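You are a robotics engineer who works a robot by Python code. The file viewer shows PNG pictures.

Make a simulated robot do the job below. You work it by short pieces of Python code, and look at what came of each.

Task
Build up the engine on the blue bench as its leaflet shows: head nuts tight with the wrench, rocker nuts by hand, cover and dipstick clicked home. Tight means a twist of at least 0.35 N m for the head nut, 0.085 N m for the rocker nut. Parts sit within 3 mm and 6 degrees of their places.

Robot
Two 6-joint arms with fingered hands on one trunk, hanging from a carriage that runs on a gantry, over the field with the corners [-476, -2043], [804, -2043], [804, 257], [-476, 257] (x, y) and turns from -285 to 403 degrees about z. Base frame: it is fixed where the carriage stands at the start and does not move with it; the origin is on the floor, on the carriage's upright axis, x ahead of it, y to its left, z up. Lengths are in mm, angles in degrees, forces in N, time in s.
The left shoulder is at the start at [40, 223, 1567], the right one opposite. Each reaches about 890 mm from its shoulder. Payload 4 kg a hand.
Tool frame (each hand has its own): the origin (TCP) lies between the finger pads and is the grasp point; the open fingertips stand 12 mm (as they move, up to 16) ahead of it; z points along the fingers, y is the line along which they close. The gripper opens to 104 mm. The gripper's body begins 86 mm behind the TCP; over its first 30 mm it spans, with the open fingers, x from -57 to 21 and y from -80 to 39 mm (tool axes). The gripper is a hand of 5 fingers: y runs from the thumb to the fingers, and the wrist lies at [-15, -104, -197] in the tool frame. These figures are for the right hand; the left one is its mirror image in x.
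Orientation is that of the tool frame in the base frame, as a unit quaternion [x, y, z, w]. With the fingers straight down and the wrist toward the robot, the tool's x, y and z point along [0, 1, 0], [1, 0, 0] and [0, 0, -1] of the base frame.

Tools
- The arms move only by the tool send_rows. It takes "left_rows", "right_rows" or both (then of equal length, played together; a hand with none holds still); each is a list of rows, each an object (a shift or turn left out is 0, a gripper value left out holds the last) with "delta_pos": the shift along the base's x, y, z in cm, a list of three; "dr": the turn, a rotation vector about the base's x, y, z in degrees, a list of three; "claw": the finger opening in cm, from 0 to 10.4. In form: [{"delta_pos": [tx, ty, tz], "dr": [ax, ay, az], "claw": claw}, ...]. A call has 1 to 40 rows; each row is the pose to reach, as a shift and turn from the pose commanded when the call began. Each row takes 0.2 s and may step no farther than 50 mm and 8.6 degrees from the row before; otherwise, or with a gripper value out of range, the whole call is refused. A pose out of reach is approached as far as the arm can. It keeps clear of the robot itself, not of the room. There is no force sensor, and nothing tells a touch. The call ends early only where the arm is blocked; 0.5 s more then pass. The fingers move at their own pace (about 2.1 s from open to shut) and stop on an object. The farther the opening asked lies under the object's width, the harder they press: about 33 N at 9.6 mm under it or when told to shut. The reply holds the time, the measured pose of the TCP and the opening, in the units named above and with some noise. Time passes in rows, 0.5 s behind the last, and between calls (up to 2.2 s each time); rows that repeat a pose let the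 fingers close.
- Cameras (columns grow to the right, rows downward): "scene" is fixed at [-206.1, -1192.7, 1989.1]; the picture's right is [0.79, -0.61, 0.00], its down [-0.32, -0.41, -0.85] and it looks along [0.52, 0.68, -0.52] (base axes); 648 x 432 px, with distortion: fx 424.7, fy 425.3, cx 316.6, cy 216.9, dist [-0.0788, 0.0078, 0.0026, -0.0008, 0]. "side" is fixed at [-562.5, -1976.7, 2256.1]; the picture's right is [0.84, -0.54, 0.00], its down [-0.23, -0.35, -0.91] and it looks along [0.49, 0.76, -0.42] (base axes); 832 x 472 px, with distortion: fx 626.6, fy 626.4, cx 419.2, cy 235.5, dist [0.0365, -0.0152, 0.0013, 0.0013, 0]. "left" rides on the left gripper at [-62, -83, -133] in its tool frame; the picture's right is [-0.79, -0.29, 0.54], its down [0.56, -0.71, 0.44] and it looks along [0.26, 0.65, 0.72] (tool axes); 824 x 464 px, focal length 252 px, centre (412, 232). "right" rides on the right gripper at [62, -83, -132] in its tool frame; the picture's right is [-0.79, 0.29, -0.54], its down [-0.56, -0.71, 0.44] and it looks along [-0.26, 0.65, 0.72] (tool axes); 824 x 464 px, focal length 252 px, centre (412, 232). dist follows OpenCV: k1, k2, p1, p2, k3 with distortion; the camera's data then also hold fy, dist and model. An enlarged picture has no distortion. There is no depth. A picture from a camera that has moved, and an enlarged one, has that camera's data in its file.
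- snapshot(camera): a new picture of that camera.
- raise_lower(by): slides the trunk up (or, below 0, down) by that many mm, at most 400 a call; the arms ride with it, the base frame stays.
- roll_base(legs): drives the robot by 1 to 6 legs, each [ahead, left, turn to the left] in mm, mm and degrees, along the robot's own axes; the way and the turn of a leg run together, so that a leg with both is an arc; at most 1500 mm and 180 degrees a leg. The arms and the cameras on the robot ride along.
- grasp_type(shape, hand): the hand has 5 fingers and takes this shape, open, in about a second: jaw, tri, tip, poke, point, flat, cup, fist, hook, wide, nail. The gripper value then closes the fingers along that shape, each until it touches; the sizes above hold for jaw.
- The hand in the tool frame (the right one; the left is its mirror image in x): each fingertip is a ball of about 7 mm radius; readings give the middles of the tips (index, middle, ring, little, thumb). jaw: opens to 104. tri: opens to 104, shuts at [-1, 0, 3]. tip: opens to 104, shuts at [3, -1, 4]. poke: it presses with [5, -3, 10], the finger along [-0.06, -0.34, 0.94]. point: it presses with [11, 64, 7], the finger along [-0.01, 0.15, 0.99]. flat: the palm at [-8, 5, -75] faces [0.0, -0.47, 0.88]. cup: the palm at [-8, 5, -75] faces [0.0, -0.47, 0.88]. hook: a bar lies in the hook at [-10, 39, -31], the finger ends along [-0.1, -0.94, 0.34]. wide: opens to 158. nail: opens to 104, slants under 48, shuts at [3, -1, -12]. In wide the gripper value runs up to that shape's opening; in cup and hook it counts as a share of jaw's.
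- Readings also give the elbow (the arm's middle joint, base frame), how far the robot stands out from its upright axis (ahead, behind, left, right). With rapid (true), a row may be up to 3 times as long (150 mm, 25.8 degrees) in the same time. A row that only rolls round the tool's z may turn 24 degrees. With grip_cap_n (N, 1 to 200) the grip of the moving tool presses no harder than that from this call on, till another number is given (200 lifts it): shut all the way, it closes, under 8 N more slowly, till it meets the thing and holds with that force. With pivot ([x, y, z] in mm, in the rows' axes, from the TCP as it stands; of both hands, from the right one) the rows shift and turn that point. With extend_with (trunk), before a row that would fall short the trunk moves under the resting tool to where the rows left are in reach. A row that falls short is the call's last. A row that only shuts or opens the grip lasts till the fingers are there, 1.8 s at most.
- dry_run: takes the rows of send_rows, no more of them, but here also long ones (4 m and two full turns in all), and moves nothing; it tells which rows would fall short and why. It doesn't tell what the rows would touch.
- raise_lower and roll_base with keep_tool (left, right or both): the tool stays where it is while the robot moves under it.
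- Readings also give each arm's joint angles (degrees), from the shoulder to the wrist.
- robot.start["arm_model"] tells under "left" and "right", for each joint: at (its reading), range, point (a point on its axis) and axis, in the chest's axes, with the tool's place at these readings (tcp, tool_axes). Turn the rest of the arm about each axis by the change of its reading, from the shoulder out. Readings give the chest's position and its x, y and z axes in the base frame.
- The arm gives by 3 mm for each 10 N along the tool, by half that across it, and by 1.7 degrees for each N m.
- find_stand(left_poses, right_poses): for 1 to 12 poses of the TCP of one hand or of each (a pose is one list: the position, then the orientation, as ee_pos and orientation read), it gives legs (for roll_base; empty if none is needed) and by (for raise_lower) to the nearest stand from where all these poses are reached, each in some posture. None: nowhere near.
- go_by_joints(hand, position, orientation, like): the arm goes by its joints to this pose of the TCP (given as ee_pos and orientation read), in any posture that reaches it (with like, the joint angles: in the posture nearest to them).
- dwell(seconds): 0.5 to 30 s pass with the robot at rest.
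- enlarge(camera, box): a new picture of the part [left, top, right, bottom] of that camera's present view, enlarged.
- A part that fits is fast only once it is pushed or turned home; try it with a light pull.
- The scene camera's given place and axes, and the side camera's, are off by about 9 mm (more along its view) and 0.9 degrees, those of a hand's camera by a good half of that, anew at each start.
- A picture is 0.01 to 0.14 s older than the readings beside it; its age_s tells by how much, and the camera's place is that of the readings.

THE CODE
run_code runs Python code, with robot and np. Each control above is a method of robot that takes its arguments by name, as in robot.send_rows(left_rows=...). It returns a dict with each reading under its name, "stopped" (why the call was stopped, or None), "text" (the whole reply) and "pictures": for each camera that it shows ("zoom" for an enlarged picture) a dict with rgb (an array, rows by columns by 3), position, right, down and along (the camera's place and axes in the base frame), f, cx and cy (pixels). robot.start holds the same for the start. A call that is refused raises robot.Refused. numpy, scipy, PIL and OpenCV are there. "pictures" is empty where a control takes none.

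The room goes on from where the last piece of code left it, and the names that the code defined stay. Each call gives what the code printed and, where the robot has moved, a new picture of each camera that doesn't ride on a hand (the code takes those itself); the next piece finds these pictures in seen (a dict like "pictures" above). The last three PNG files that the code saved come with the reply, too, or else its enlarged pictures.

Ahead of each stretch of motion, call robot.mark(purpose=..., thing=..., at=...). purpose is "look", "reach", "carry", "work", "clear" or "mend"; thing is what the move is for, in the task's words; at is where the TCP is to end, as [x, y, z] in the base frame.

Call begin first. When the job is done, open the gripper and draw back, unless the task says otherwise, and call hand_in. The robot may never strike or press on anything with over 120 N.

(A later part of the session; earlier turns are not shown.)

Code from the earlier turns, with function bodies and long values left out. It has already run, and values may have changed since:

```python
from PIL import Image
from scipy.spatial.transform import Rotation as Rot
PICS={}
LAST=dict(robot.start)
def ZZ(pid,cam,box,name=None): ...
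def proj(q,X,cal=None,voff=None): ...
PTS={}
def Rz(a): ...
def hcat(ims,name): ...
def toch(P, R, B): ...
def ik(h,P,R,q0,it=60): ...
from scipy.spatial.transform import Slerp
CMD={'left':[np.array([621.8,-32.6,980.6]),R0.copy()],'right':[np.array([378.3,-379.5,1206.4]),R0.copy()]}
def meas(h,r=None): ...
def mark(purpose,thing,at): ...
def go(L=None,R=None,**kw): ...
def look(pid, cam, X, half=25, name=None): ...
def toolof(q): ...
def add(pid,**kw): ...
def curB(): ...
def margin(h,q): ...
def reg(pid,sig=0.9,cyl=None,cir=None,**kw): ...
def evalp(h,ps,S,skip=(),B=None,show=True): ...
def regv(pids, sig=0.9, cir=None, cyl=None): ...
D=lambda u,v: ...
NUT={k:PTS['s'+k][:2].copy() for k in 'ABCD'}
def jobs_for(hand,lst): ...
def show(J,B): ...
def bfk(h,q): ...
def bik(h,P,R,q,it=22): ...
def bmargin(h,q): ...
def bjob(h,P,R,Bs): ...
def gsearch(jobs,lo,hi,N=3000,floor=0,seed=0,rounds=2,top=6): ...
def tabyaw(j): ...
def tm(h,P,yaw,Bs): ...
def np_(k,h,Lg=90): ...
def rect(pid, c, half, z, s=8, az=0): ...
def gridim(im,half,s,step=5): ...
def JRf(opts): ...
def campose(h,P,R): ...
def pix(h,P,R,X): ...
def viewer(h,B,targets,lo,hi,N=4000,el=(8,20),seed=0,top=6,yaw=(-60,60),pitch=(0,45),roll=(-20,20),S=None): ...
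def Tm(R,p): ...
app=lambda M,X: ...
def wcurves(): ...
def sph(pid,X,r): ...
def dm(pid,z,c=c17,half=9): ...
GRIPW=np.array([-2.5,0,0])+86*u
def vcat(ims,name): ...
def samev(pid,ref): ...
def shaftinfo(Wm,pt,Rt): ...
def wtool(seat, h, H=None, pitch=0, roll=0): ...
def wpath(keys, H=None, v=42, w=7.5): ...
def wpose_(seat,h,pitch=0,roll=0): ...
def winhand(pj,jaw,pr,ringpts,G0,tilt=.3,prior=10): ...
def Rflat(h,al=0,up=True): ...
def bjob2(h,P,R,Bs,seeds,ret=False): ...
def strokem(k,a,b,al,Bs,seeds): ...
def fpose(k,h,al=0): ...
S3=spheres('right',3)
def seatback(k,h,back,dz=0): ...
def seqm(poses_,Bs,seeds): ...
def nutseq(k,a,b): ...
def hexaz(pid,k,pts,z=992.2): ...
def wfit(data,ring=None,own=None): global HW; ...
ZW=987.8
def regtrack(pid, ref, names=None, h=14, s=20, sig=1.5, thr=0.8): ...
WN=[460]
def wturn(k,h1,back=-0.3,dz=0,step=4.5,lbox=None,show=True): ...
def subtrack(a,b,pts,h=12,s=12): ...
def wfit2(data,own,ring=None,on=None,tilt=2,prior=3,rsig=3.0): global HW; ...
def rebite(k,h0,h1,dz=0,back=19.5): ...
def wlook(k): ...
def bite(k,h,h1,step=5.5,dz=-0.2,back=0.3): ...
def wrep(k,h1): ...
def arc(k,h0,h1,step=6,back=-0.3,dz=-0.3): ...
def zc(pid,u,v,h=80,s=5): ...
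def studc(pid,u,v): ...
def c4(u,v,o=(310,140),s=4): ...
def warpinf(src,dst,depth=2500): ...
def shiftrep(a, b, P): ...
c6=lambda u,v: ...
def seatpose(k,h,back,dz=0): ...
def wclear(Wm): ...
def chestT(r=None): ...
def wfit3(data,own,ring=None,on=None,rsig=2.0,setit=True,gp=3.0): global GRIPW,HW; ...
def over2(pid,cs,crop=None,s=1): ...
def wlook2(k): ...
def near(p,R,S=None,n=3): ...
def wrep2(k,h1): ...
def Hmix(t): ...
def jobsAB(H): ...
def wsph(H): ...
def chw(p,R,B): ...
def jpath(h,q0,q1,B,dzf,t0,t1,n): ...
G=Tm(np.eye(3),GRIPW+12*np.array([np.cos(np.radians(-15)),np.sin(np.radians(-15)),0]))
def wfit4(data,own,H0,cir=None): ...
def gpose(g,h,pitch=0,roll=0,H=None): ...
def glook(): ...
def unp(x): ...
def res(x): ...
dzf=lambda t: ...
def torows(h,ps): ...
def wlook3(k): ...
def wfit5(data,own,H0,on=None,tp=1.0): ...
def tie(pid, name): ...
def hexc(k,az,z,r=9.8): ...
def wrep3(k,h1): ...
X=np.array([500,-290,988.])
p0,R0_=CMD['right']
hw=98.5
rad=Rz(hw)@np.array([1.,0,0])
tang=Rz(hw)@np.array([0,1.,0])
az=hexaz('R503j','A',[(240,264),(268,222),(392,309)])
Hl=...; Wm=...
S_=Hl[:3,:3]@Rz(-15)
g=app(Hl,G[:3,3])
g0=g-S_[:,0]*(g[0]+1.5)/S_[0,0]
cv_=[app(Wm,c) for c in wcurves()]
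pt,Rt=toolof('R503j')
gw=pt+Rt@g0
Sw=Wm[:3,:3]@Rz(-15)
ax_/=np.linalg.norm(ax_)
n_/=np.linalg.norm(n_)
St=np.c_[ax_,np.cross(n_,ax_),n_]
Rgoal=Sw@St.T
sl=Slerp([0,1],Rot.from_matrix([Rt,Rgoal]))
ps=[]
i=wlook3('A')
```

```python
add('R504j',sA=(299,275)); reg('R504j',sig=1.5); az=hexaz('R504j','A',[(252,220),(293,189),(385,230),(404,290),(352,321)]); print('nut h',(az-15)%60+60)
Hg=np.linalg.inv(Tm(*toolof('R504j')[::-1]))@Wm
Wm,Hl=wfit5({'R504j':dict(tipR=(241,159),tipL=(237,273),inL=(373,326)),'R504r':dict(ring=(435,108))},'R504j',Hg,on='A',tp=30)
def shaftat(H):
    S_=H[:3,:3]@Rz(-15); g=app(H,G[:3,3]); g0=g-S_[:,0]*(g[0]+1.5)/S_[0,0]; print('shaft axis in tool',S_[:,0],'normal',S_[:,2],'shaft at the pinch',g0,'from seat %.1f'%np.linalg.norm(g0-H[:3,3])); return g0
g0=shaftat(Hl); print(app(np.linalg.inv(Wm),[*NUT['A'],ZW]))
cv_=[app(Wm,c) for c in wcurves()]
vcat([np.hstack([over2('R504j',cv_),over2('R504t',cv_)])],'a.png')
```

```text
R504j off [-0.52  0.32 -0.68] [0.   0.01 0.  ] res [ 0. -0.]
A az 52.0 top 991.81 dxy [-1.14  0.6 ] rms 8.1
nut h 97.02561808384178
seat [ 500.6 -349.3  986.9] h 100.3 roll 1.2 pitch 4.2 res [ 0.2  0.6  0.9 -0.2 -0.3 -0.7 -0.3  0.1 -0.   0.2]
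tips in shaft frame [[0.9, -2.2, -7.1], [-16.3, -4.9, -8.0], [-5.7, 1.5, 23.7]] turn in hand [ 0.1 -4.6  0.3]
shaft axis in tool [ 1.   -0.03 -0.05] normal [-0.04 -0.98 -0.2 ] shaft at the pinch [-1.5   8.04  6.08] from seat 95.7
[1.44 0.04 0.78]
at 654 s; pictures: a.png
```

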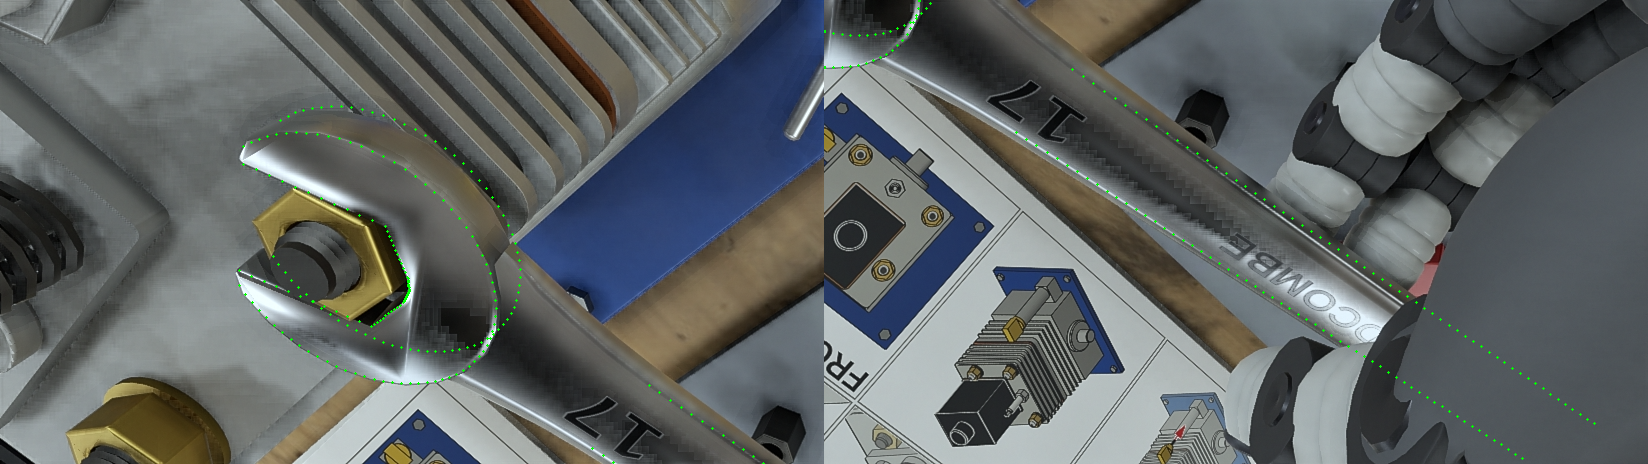

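```python
p0,R0_=CMD['right']; go(None,[(p0,R0_,0),(p0+R0_[:,2]*1.0,R0_,0),(p0+R0_[:,2]*2.5,R0_,0)],cap=12); i=wlook3('A')
```

```text
right t 656.4 pos [ 481.5 -255.5  989. ] yaw -156.0 err [0.08 1.84 1.05] [ 0.21  0.33 -0.14] gap 5.5 q [-20, 5, 0, 97, -39, -68, -97]
pics 505 t 656.4 [[7.3, 11.4, 5.0], [-10.3, 12.1, 3.6], [0.2, -3.7, 1.9]] [-24.6, -484.5, 1516.2]
at 656 s; pictures: scene, side, a.png
```

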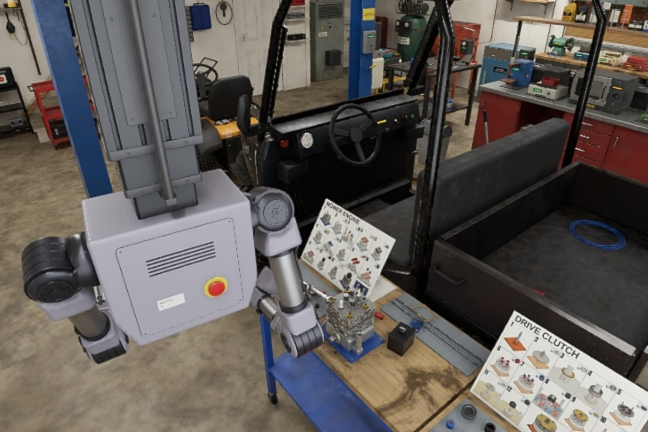

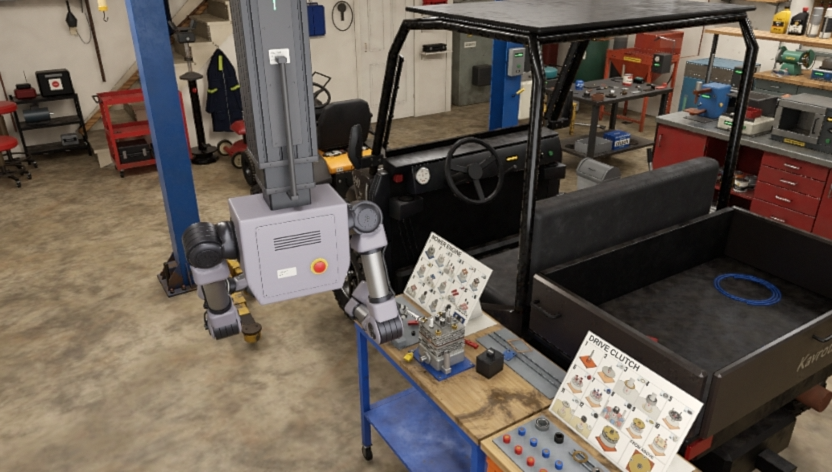

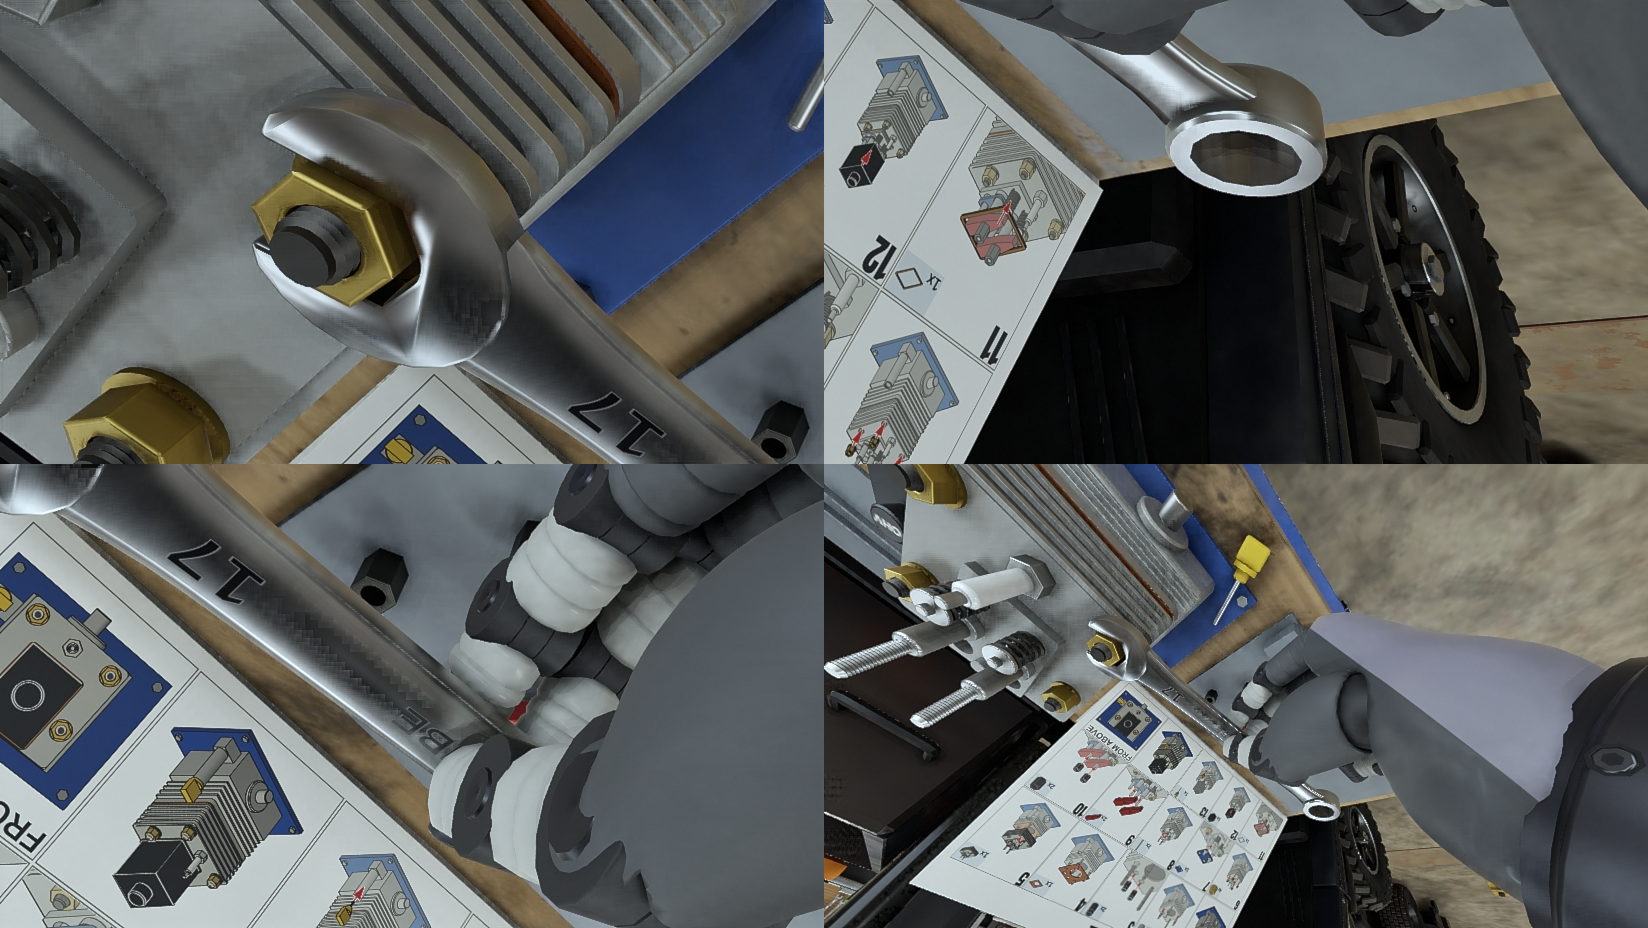

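```python
add('R505j',sA=(297,256)); reg('R505j',sig=1.5); az=hexaz('R505j','A',[(252,208),(295,171),(365,204),(393,275),(349,305)]); print('nut h',(az-15)%60+60)
Wm,Hl=wfit5({'R505j':dict(tipR=(264,133),tipL=(254,247),inL=(385,307)),'R505r':dict(ring=(426,157))},'R505j',Hl,on='A',tp=2)
g0=shaftat(Hl); print(app(np.linalg.inv(Wm),[*NUT['A'],ZW]))
for n,H in (('new',Hl),):
    for h in (100,80,60,40,30):
        p,R=wtool(seatback('B',h,0),h,H); q,e=ik('right',*toch(p,R,curB()),np.array([0,20,0,60,-30,-85,-70.])); print(h,round(margin('right',q)),round(e,1),q.round(0),near(p,R,np.r_[S3,wsph(H)[3:]],2))
```

```text
R505j off [1.23 0.94 1.33] [ 0.   -0.01  0.01] res [-0.   0.1]
A az 54.6 top 991.07 dxy [0.49 0.32] rms 3.0
nut h 99.64989713409365
seat [ 500.1 -348.   984.9] h 98.1 roll -0.2 pitch 1.2 res [-0.2  0.3  0.5 -0.3 -0.9 -0.1  0.2  0.1 -0.  -0. ]
tips in shaft frame [[2.3, -0.5, -6.8], [-15.2, -3.4, -7.6], [-5.0, -1.5, 8.5]] turn in hand [-0.5 -1.4 -1.8]
shaft axis in tool [ 1.    0.03 -0.08] normal [ 0.02 -0.98 -0.18] shaft at the pinch [-1.5   4.34  4.96] from seat 95.1
[ 2.86 -0.01  2.85]
100 30 0.0 [-21.  17.   0.  96. -28. -65. -95.] [(32.1, 'engine', [11.0, 29.0, -80.0], [474.0, -291.0, 979.0]), (42.1, 'nA', [11.0, 29.0, -80.0], [474.0, -291.0, 979.0])]
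80 31 0.0 [ -9.  18.   0.  85. -25. -78. -84.] [(37.0, 'engine', [30.0, 5.0, 2.0], [583.0, -288.0, 988.0]), (48.0, 'sB', [30.0, 5.0, 2.0], [583.0, -288.0, 988.0])]
60 24 0.0 [  2.  21.   0.  72. -20. -87. -73.] [(29.8, 'engine', [30.0, 5.0, 2.0], [604.0, -295.0, 988.0]), (47.8, 'sB', [30.0, 5.0, 2.0], [604.0, -295.0, 988.0])]
40 20 0.0 [ 13.  25.   0.  55. -13. -91. -62.] [(17.4, 'engine', [30.0, 5.0, 2.0], [621.0, -309.0, 988.0]), (40.1, 'leaflet', [-91.0, 2.0, 12.0], [714.0, -231.0, 988.0])]
30 19 0.0 [ 19.  26.   0.  45. -10. -92. -56.] [(12.9, 'engine', [30.0, 5.0, 2.0], [628.0, -318.0, 988.0]), (23.8, 'leaflet', [-91.0, 2.0, 12.0], [733.0, -257.0, 988.0])]
at 656 s; pictures: none, as the robot has not moved
```

```python
HW=Hl.copy(); CMD['right']=list(toolof('R505j')); hB=80.5
GRIPW0=GRIPW.copy()
def kp(K): M=K@np.linalg.inv(HW); return (M[:3,3],M[:3,:3],None)
ps=[kp(wpose_(seatback('A',99,b,dz),99,pitch=pc)) for b,dz,pc in ((4.5,-1.8,.6),(10,-.5,.3),(18,1.5,0))]
CK=CMD['right']; CMD['right']=list(ps[-1][:2]); ps+=wpath([wpose_([496,-320,ZW+7],97),wpose_([535,-315,ZW+8],89),seatpose('B',hB,31,5),seatpose('B',hB,24,2.5)],v=24,w=6); CMD['right']=CK
evalp('right',ps,S3); print([wclear(Tm(R,p)@HW)[0] for p,R,_ in ps])
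mark('reach','head nut B with the wrench',ps[-1][0]); go(None,ps)
def wlook4():
    WN[0]+=1; i=WN[0]; ZZ('R%dj'%i,'right',[205,120,355,230]); ZZ('R%dr'%i,'right',[420,310,570,420]); ZZ('R%dt'%i,'right',[320,205,470,315]); ZZ('R%dc'%i,'right',[0,0,330,190])
    vcat([np.hstack([PICS['R%dj'%i]['rgb'],PICS['R%dr'%i]['rgb']]),np.hstack([PICS['R%dt'%i]['rgb'],PICS['R%dc'%i]['rgb']])],'a.png'); print('pics',i,'t',LAST['t'],np.array(LAST['right_fingertips'])[[0,1,4]].tolist(),LAST['right_finger_gap']); return i
i=wlook4(); print({k:proj('R%dc'%i,PTS[k]).round(0).tolist() for k in ('Fplug','Fr1','Fr2','Fv1','Fv2','sA','sB','sC')})
```

```text
[ 480. -255.  990.] -158 m 18 step 1 (np.float64(60.5), 'engine') [-21.   5.   0.  98. -39. -67. -97.]
[ 478. -250.  992.] -159 m 17 step 1 (np.float64(66.1), 'engine') [-20.   4.   0.  98. -40. -67. -98.]
[ 475. -243.  994.] -161 m 17 step 1 (np.float64(74.1), 'engine') [-19.   4.   0.  97. -40. -68. -98.]
[ 484. -226. 1000.] -164 m 17 step 4 (np.float64(81.6), 'P2') [-15.   4.   0.  95. -39. -71. -98.]
[ 505. -223. 1001.] -167 m 20 step 3 (np.float64(76.1), 'P2') [-12.   7.   0.  93. -36. -73. -95.]
[ 527. -222. 1001.] -170 m 23 step 3 (np.float64(76.9), 'P2') [-10.  10.   0.  90. -34. -75. -93.]
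[ 548. -222. 1001.] -173 m 26 step 3 (np.float64(78.4), 'P2') [ -8.  13.   0.  88. -31. -76. -91.]
[ 569. -223. 1000.] -176 m 28 step 3 (np.float64(78.5), 'P2') [ -6.  15.   0.  84. -29. -77. -89.]
[ 582. -233.  995.] -179 m 30 step 3 (np.float64(78.3), 'P2') [ -5.  17.   0.  83. -27. -78. -86.]
min margin 16.7 max step 4 min clear 60.5
[(np.float64(4.1), 'A'), (np.float64(1.8), 'A'), (np.float64(2.6), 'A'), (np.float64(8.2), 'A'), (np.float64(9.8), 'A'), (np.float64(18.7), 'A'), (np.float64(17.5), 'B'), (np.float64(13.0), 'B'), (np.float64(6.1), 'B')]
right t 658.7 pos [ 580.5 -233.2  997.5] yaw -178.8 err [-1.01  0.2   2.04] [-0.02 -0.49  0.4 ] gap 4.8 q [-6, 16, 0, 84, -28, -78, -86]
pics 506 t 658.7 [[6.1, 9.8, 2.5], [-9.4, 9.2, 2.6], [0.0, -1.0, 1.1]] 4.8
{'Fplug': [13.0, -228.0], 'Fr1': [169.0, 404.0], 'Fr2': [-100.0, 265.0], 'Fv1': [350.0, 193.0], 'Fv2': [111.0, 46.0], 'sA': [635.0, 58.0], 'sB': [589.0, 411.0], 'sC': [110.0, 127.0]}
at 659 s; pictures: scene, side, a.png
```

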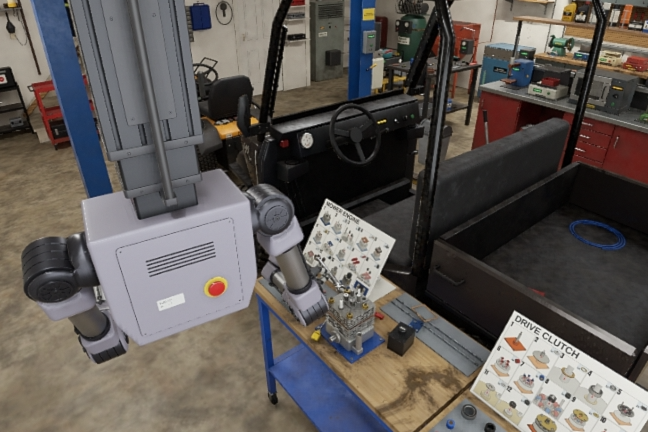

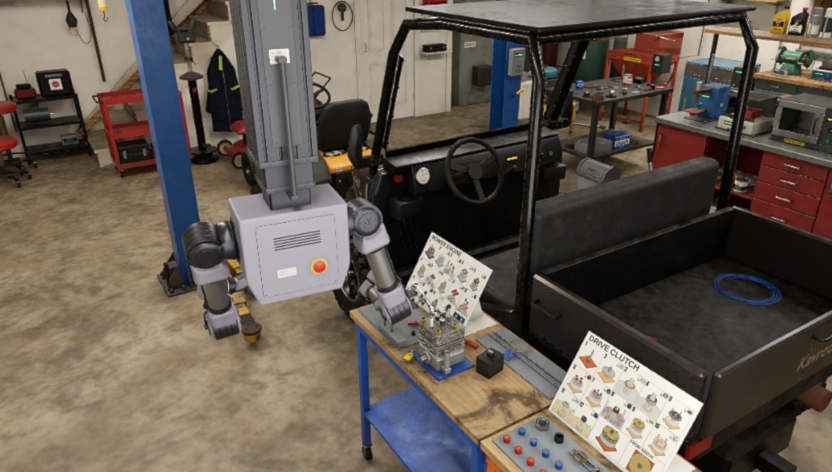

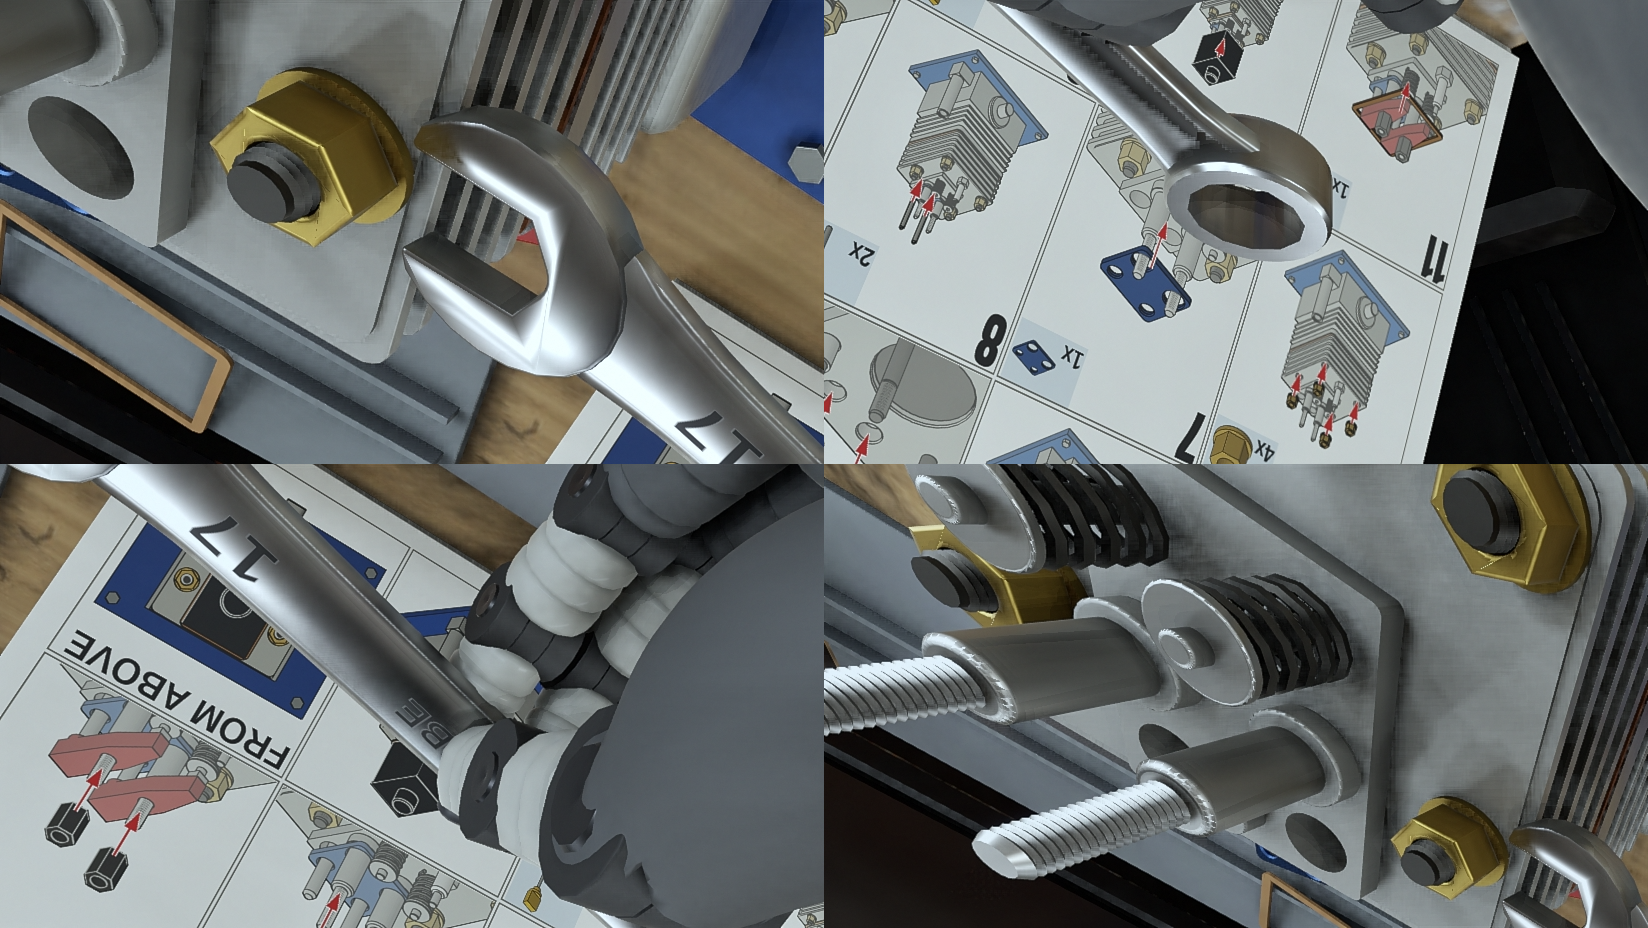

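```python
add('R506c',Fv2=(111,35),Fv1=(353,186),Fr1=(171,394),sA=(646,49),sC=(112,116)); add('R506j',sB=(255,194)); regv(['R506c','R506j'],sig=1.5); tie('R506j','sB')
azB=hexaz('R506j','B',[(210,141),(249,108),(322,146),(353,215),(315,247)])
Wm,Hn=wfit5({'R506j':dict(tipR=(418,145),tipL=(404,251),inL=(513,318),inR=(532,220)),'R506r':dict(ring=(425,215))},'R506j',HW)
print(app(np.linalg.inv(Wm),[*NUT['B'],ZW])); shaftat(Hn)
cv_=[app(Wm,c) for c in wcurves()]
vcat([np.hstack([over2('R506j',cv_+[hexc('B',azB,991.4)]),over2('R506t',cv_)])],'a.png')
```

```text
R506c off [ 1.46 -0.62  0.31] [-0.03 -0.01  0.13] res [ 1.6 -0.6  0.8 -1.9 -0.1  1.7 -4.  -0.3 -0.9  1.4 -0.   0.1]
tie [0.02 0.01 0.01] [ 0. -0.]
B az 35.1 top 991.46 dxy [0.18 0.11] rms 1.3
seat [ 572.1 -325.   979.1] h 81.9 roll -1.1 pitch -7.7 res [ 0.4 -0.4  0.3 -0.2  0.3  0.1 -2.2  0.5  0.3  0.   0.1]
tips in shaft frame [[1.5, -3.8, -3.0], [-13.9, -4.6, -4.8], [-6.2, -4.0, 6.8]] turn in hand [ 0.1  6.6 -0.8]
[23.66 -1.97 12.06]
shaft axis in tool [ 0.99  0.16 -0.04] normal [ 0.15 -0.98 -0.16] shaft at the pinch [-1.5   4.92  6.12] from seat 95.3
at 659 s; pictures: a.png
```

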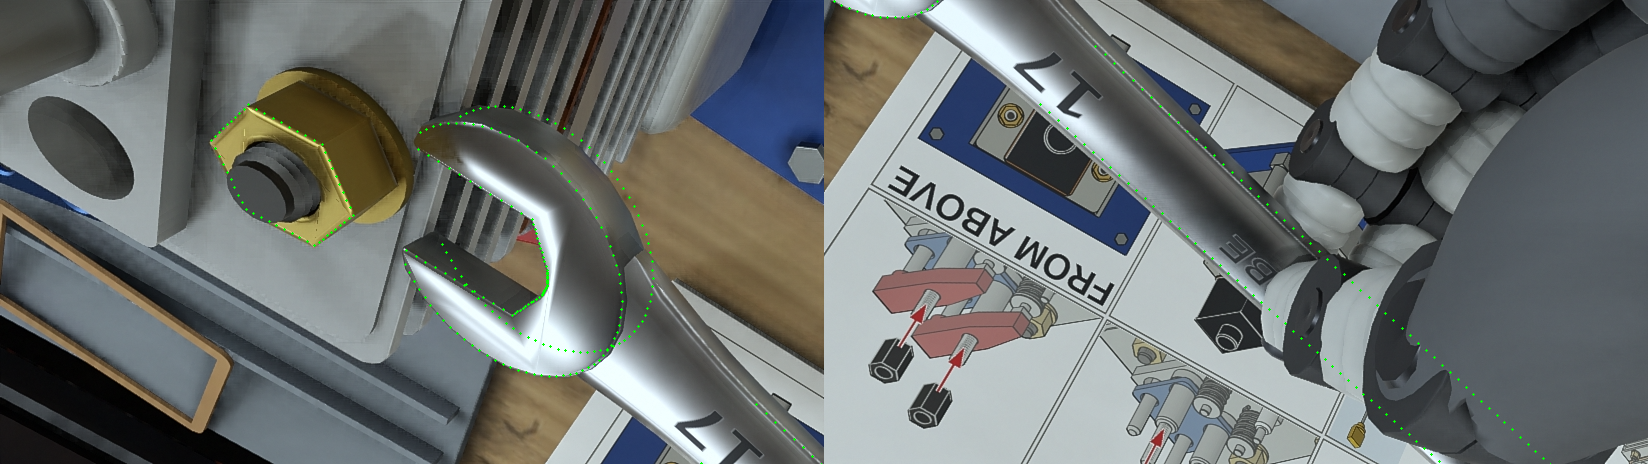

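```python
HW=Hn.copy(); CMD['right']=list(toolof('R506j')); hB=80.2
ps=[kp(wpose_(seatback('B',hB,b,dz),hB+dh,pitch=pc)) for b,dz,pc,dh in ((31,-8,-7.3,1.5),(30,-2,-3.5,.7),(27,2,0,0),(23.5,1.5,0,0))]
evalp('right',ps,S3,show=False); go(None,ps); i=wlook4()
```

```text
min margin 28.0 max step 3 min clear 70.9
right t 660.0 pos [ 581.6 -234.8  995. ] yaw -143.4 err [ 0.46 -2.06 -0.29] [ 0.29 -0.01 -0.12] gap 4.5 q [-1, 15, 0, 77, -29, -83, -90]
pics 507 t 660.0 [[6.1, 9.8, 2.5], [-9.4, 9.2, 2.6], [0.0, -1.0, 1.1]] 4.5
at 660 s; pictures: scene, side, a.png
```

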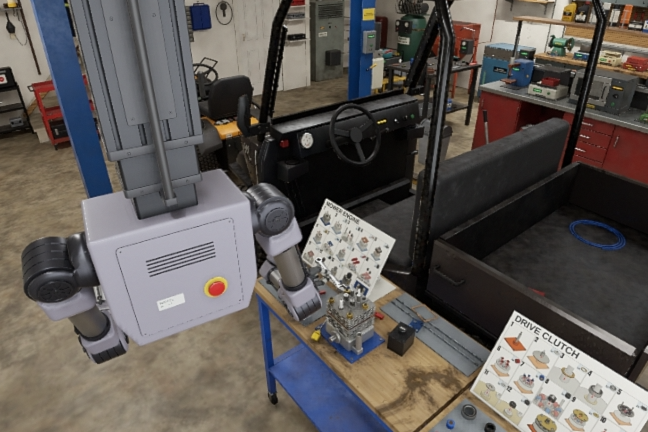

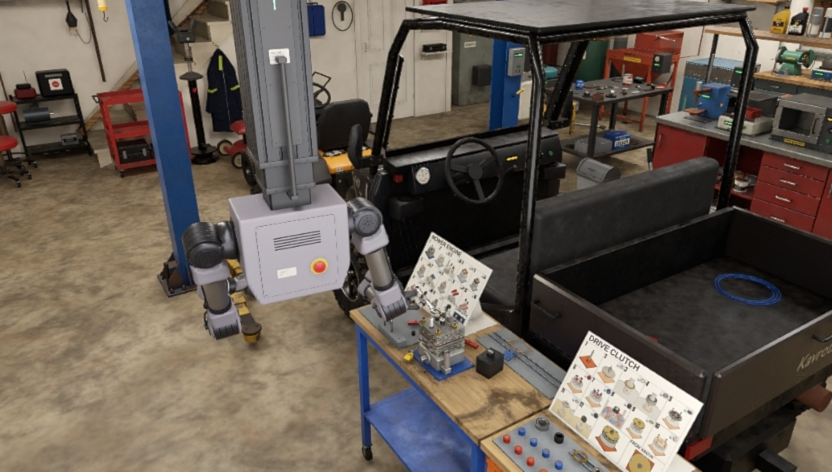

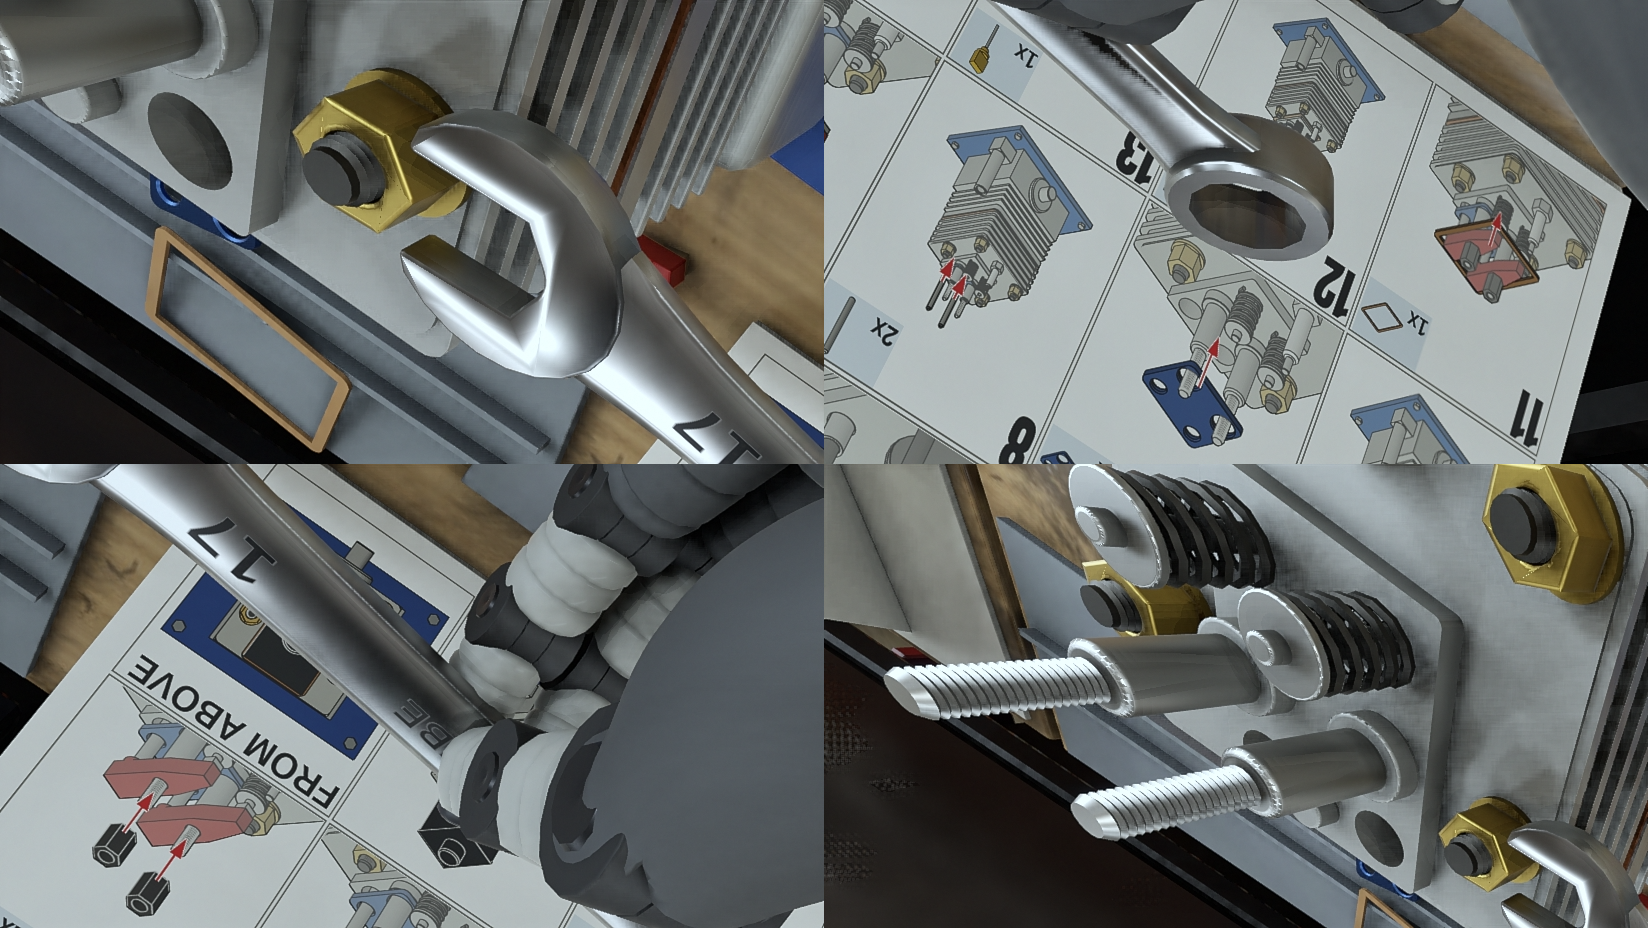

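```python
add('R507c',Fv2=(264,61),Fv1=(435,185),Fr1=(264,353),Fr2=(80,229),sA=(683,63),sC=(275,141)); add('R507j',sB=(327,177)); regv(['R507c','R507j'],sig=1.5); tie('R507j','sB')
azB=hexaz('R507j','B',[(293,130),(326,97),(388,134),(414,201),(380,232)])
Wm,Hn=wfit5({'R507j':dict(tipR=(414,147),tipL=(401,253),inL=(510,319),inR=(529,221)),'R507r':dict(ring=(425,215))},'R507j',HW)
print(app(np.linalg.inv(Wm),[*NUT['B'],ZW])); shaftat(Hn)
```

```text
R507c off [ 0.36  0.44 -0.41] [-0.05 -0.    0.09] res [ 2.9 -0.2  2.2 -2.5  0.1  1.4 -0.1  1.5  0.  -1.1 -1.7  0.7 -1.9 -0.2]
tie [ 0.03 -0.2   0.19] [ 0. -0.]
B az 35.8 top 991.73 dxy [-0.    0.08] rms 1.2
seat [ 571.1 -328.   988.1] h 80.3 roll 0.1 pitch -0.0 res [ 0.3 -0.1  0.1 -0.3  0.3  0.1 -1.9  0.2  0.5  0.   0.1]
tips in shaft frame [[1.3, -4.0, -3.2], [-14.1, -4.7, -5.0], [-6.4, -4.1, 6.6]] turn in hand [ 0.2  6.5 -0.6]
[22.21 -0.2  -0.28]
shaft axis in tool [ 0.99  0.16 -0.03] normal [ 0.15 -0.98 -0.16] shaft at the pinch [-1.5   4.73  6.24] from seat 95.6
at 660 s; pictures: none, as the robot has not moved
```

```python
HW=Hn.copy(); CMD['right']=list(toolof('R507j')); CH0=chestT(); E0=meas('right')[0]-CMD['right'][0]; hB=80.6
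def wrep4(h1):
    p,R=meas('right'); e=p-CMD['right'][0]-E0; er=np.degrees(Rot.from_matrix(R@CMD['right'][1].T).as_rotvec())
    dc=app(chestT()@np.linalg.inv(CH0),CMD['right'][0])-CMD['right'][0]
    print('h',h1,'err radial/lag/up',(Rz(h1).T@e).round(1),'carriage part',(Rz(h1).T@dc).round(1),'rot',er.round(2)); return wlook4()
ps=[(*wtool(seatback('B',hB,b,-.4),hB),None) for b in (15,7,0,-.5)]+[(*wtool(seatback('B',h,0.3,-.6),h),None) for h in (76,71.5,67,62.5)]
evalp('right',ps,S3,show=False)
mark('work','head nut B',ps[-1][0]); go(None,ps,cap=18); wrep4(62.5)
```

```text
min margin 21.1 max step 4 min clear 53.4
right t 662.0 pos [ 610.7 -261.6  992.5] yaw -159.8 err [-0.71  1.56 -0.53] [-0.31  0.11 -0.25] gap 3.8 q [6, 20, 0, 66, -22, -90, -80]
h 62.5 err radial/lag/up [ 1.8  2.2 -1.6] carriage part [-0.6  0.5 -0.4] rot [-0.31  0.11 -0.25]
pics 508 t 662.0 [[6.1, 9.1, 2.8], [-10.0, 8.3, 2.5], [-0.1, 0.2, 0.2]] 3.8
at 662 s; pictures: scene, side, a.png
```

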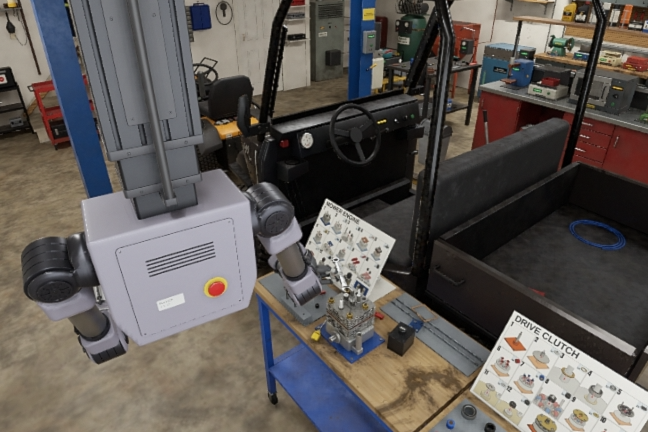

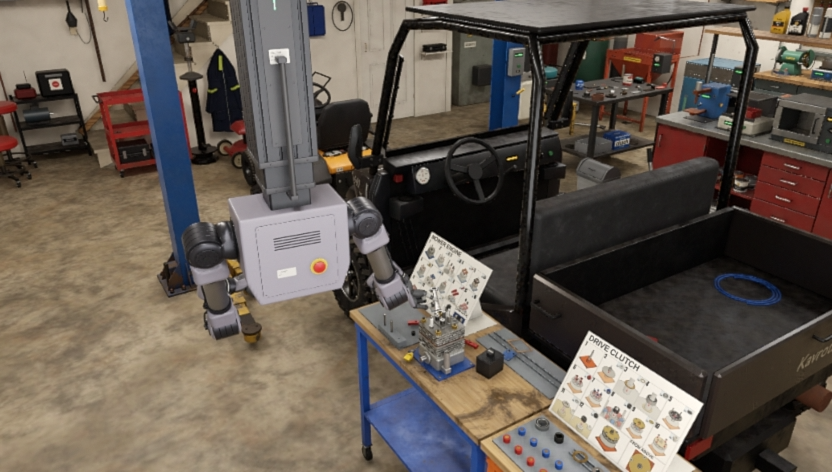

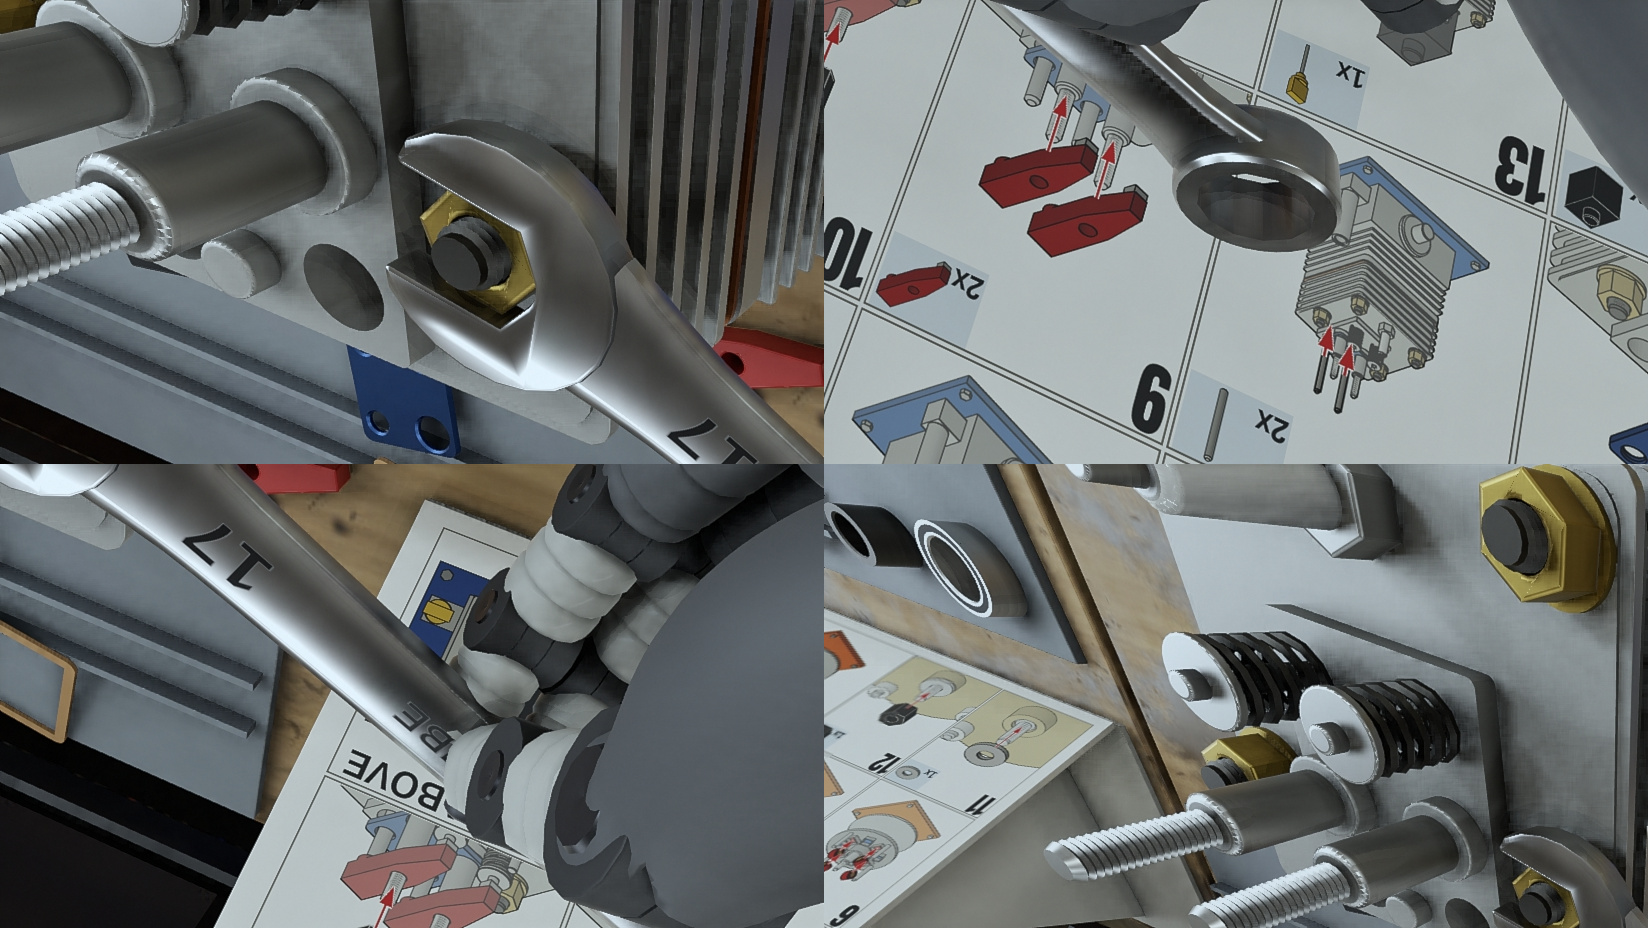

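```python
ps=[(*wtool(seatback('B',h,1.0,-1.2),h),None) for h in (57.5,52.5,47.5)]
evalp('right',ps,np.r_[S3,wsph(HW)[5:]],show=False); go(None,ps); wrep4(47.5)
```

```text
min margin 18.7 max step 5 min clear 44.3
right t 663.1 pos [ 630.6 -274.5  992. ] yaw -176.6 err [-2.35  0.95 -0.43] [ 0.15  0.27 -0.09] gap 3.2 q [15, 22, 0, 53, -16, -93, -71]
h 47.5 err radial/lag/up [-0.4  3.4 -1.5] carriage part [ 0.6  2.2 -1.9] rot [ 0.15  0.27 -0.09]
pics 509 t 663.1 [[6.1, 9.1, 2.8], [-10.0, 8.1, 1.4], [0.2, 0.5, 1.4]] 3.2
at 663 s; pictures: scene, side, a.png
```

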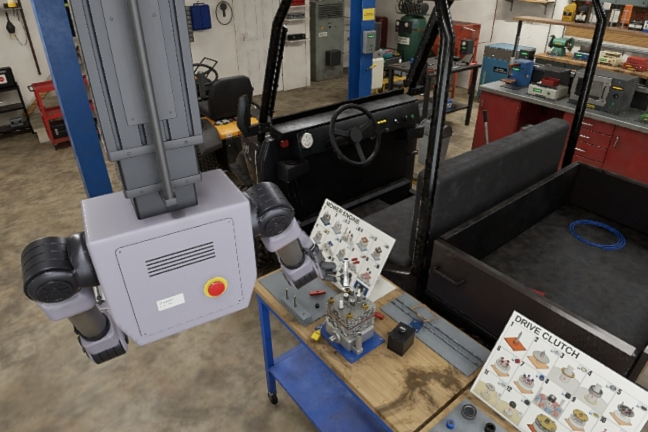

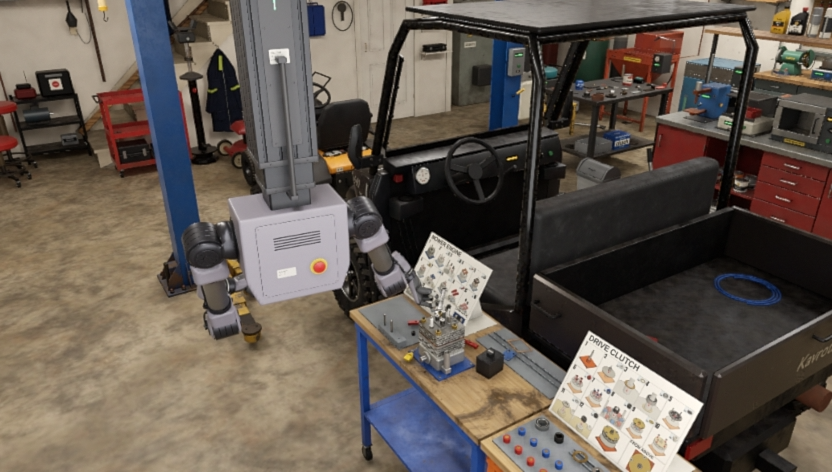

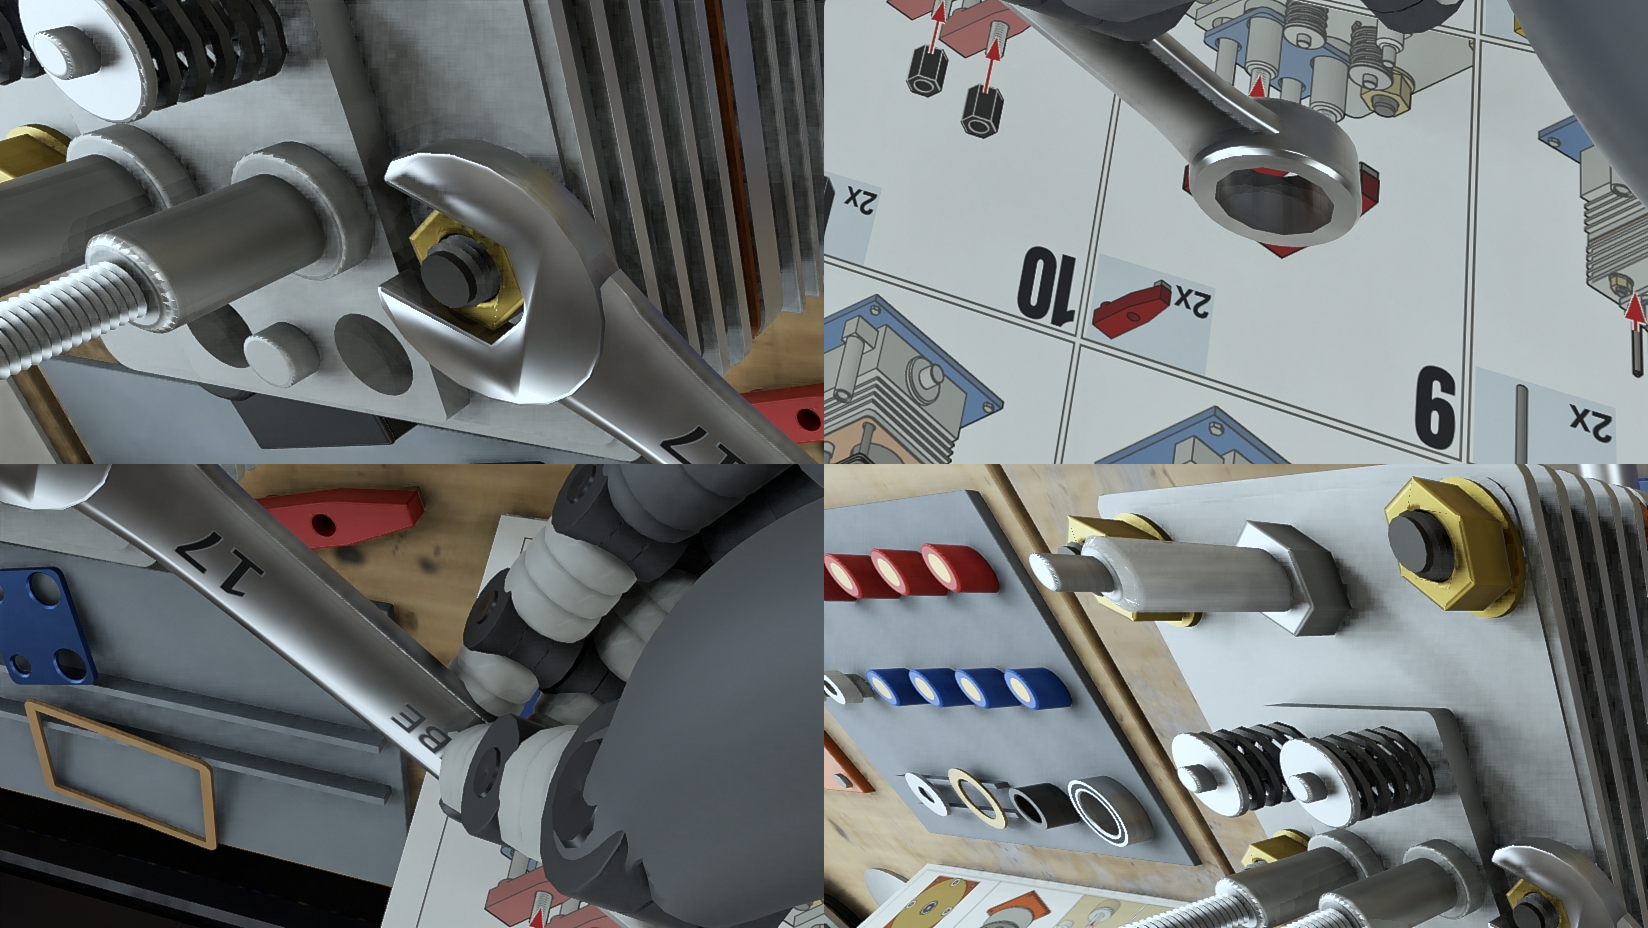

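```python
add('R509c',Fplug=(219,108),Fv2=(367,317),Fv1=(477,322),sA=(582,84)); add('R509j',sB=(446,281)); regv(['R509c','R509j'],sig=1.5); tie('R509j','sB')
azB=hexaz('R509j','B',[(410,238),(435,209),(493,331)]); print('nut h',(azB-15)%60)
Wm,Hl=wfit5({'R509j':dict(tipR=(386,178),tipL=(381,290),inL=(492,345),inR=(505,246)),'R509r':dict(ring=(451,197))},'R509j',HW,on='B')
print(app(np.linalg.inv(Wm),[*NUT['B'],ZW])); shaftat(Hl)
cv_=[app(Wm,c) for c in wcurves()]
Image.fromarray(over2('R509j',cv_+[hexc('B',azB,991.3)],crop=(340,120,640,420),s=4)).save('a.png')
```

```text
R509c off [ 0.45  0.89 -1.68] [ 0.01 -0.12 -0.16] res [ 1.9 -1.4 -1.4 -1.2 -0.6  0.7  0.4  0.5 -0.1  0.5]
tie [ 0.07 -0.01  0.05] [0. 0.]
B az 8.5 top 992.22 dxy [ 0.24 -0.18] rms 3.7
nut h 53.50607051866556
seat [ 573.4 -349.3  990.3] h 50.0 roll 1.0 pitch 1.8 res [-0.3  0.1  1.1 -1.2 -1.8  0.1 -1.1  0.5  0.8  0.2  0.  -0.2]
tips in shaft frame [[1.1, -3.5, -3.0], [-15.0, -4.9, -3.8], [-5.8, -3.4, 4.9]] turn in hand [1.1 4.5 2.1]
[ 0.86 -0.05 -2.51]
shaft axis in tool [0.99 0.12 0.01] normal [ 0.12 -0.98 -0.18] shaft at the pinch [-1.5   4.5   5.61] from seat 95.4
at 663 s; pictures: a.png
```

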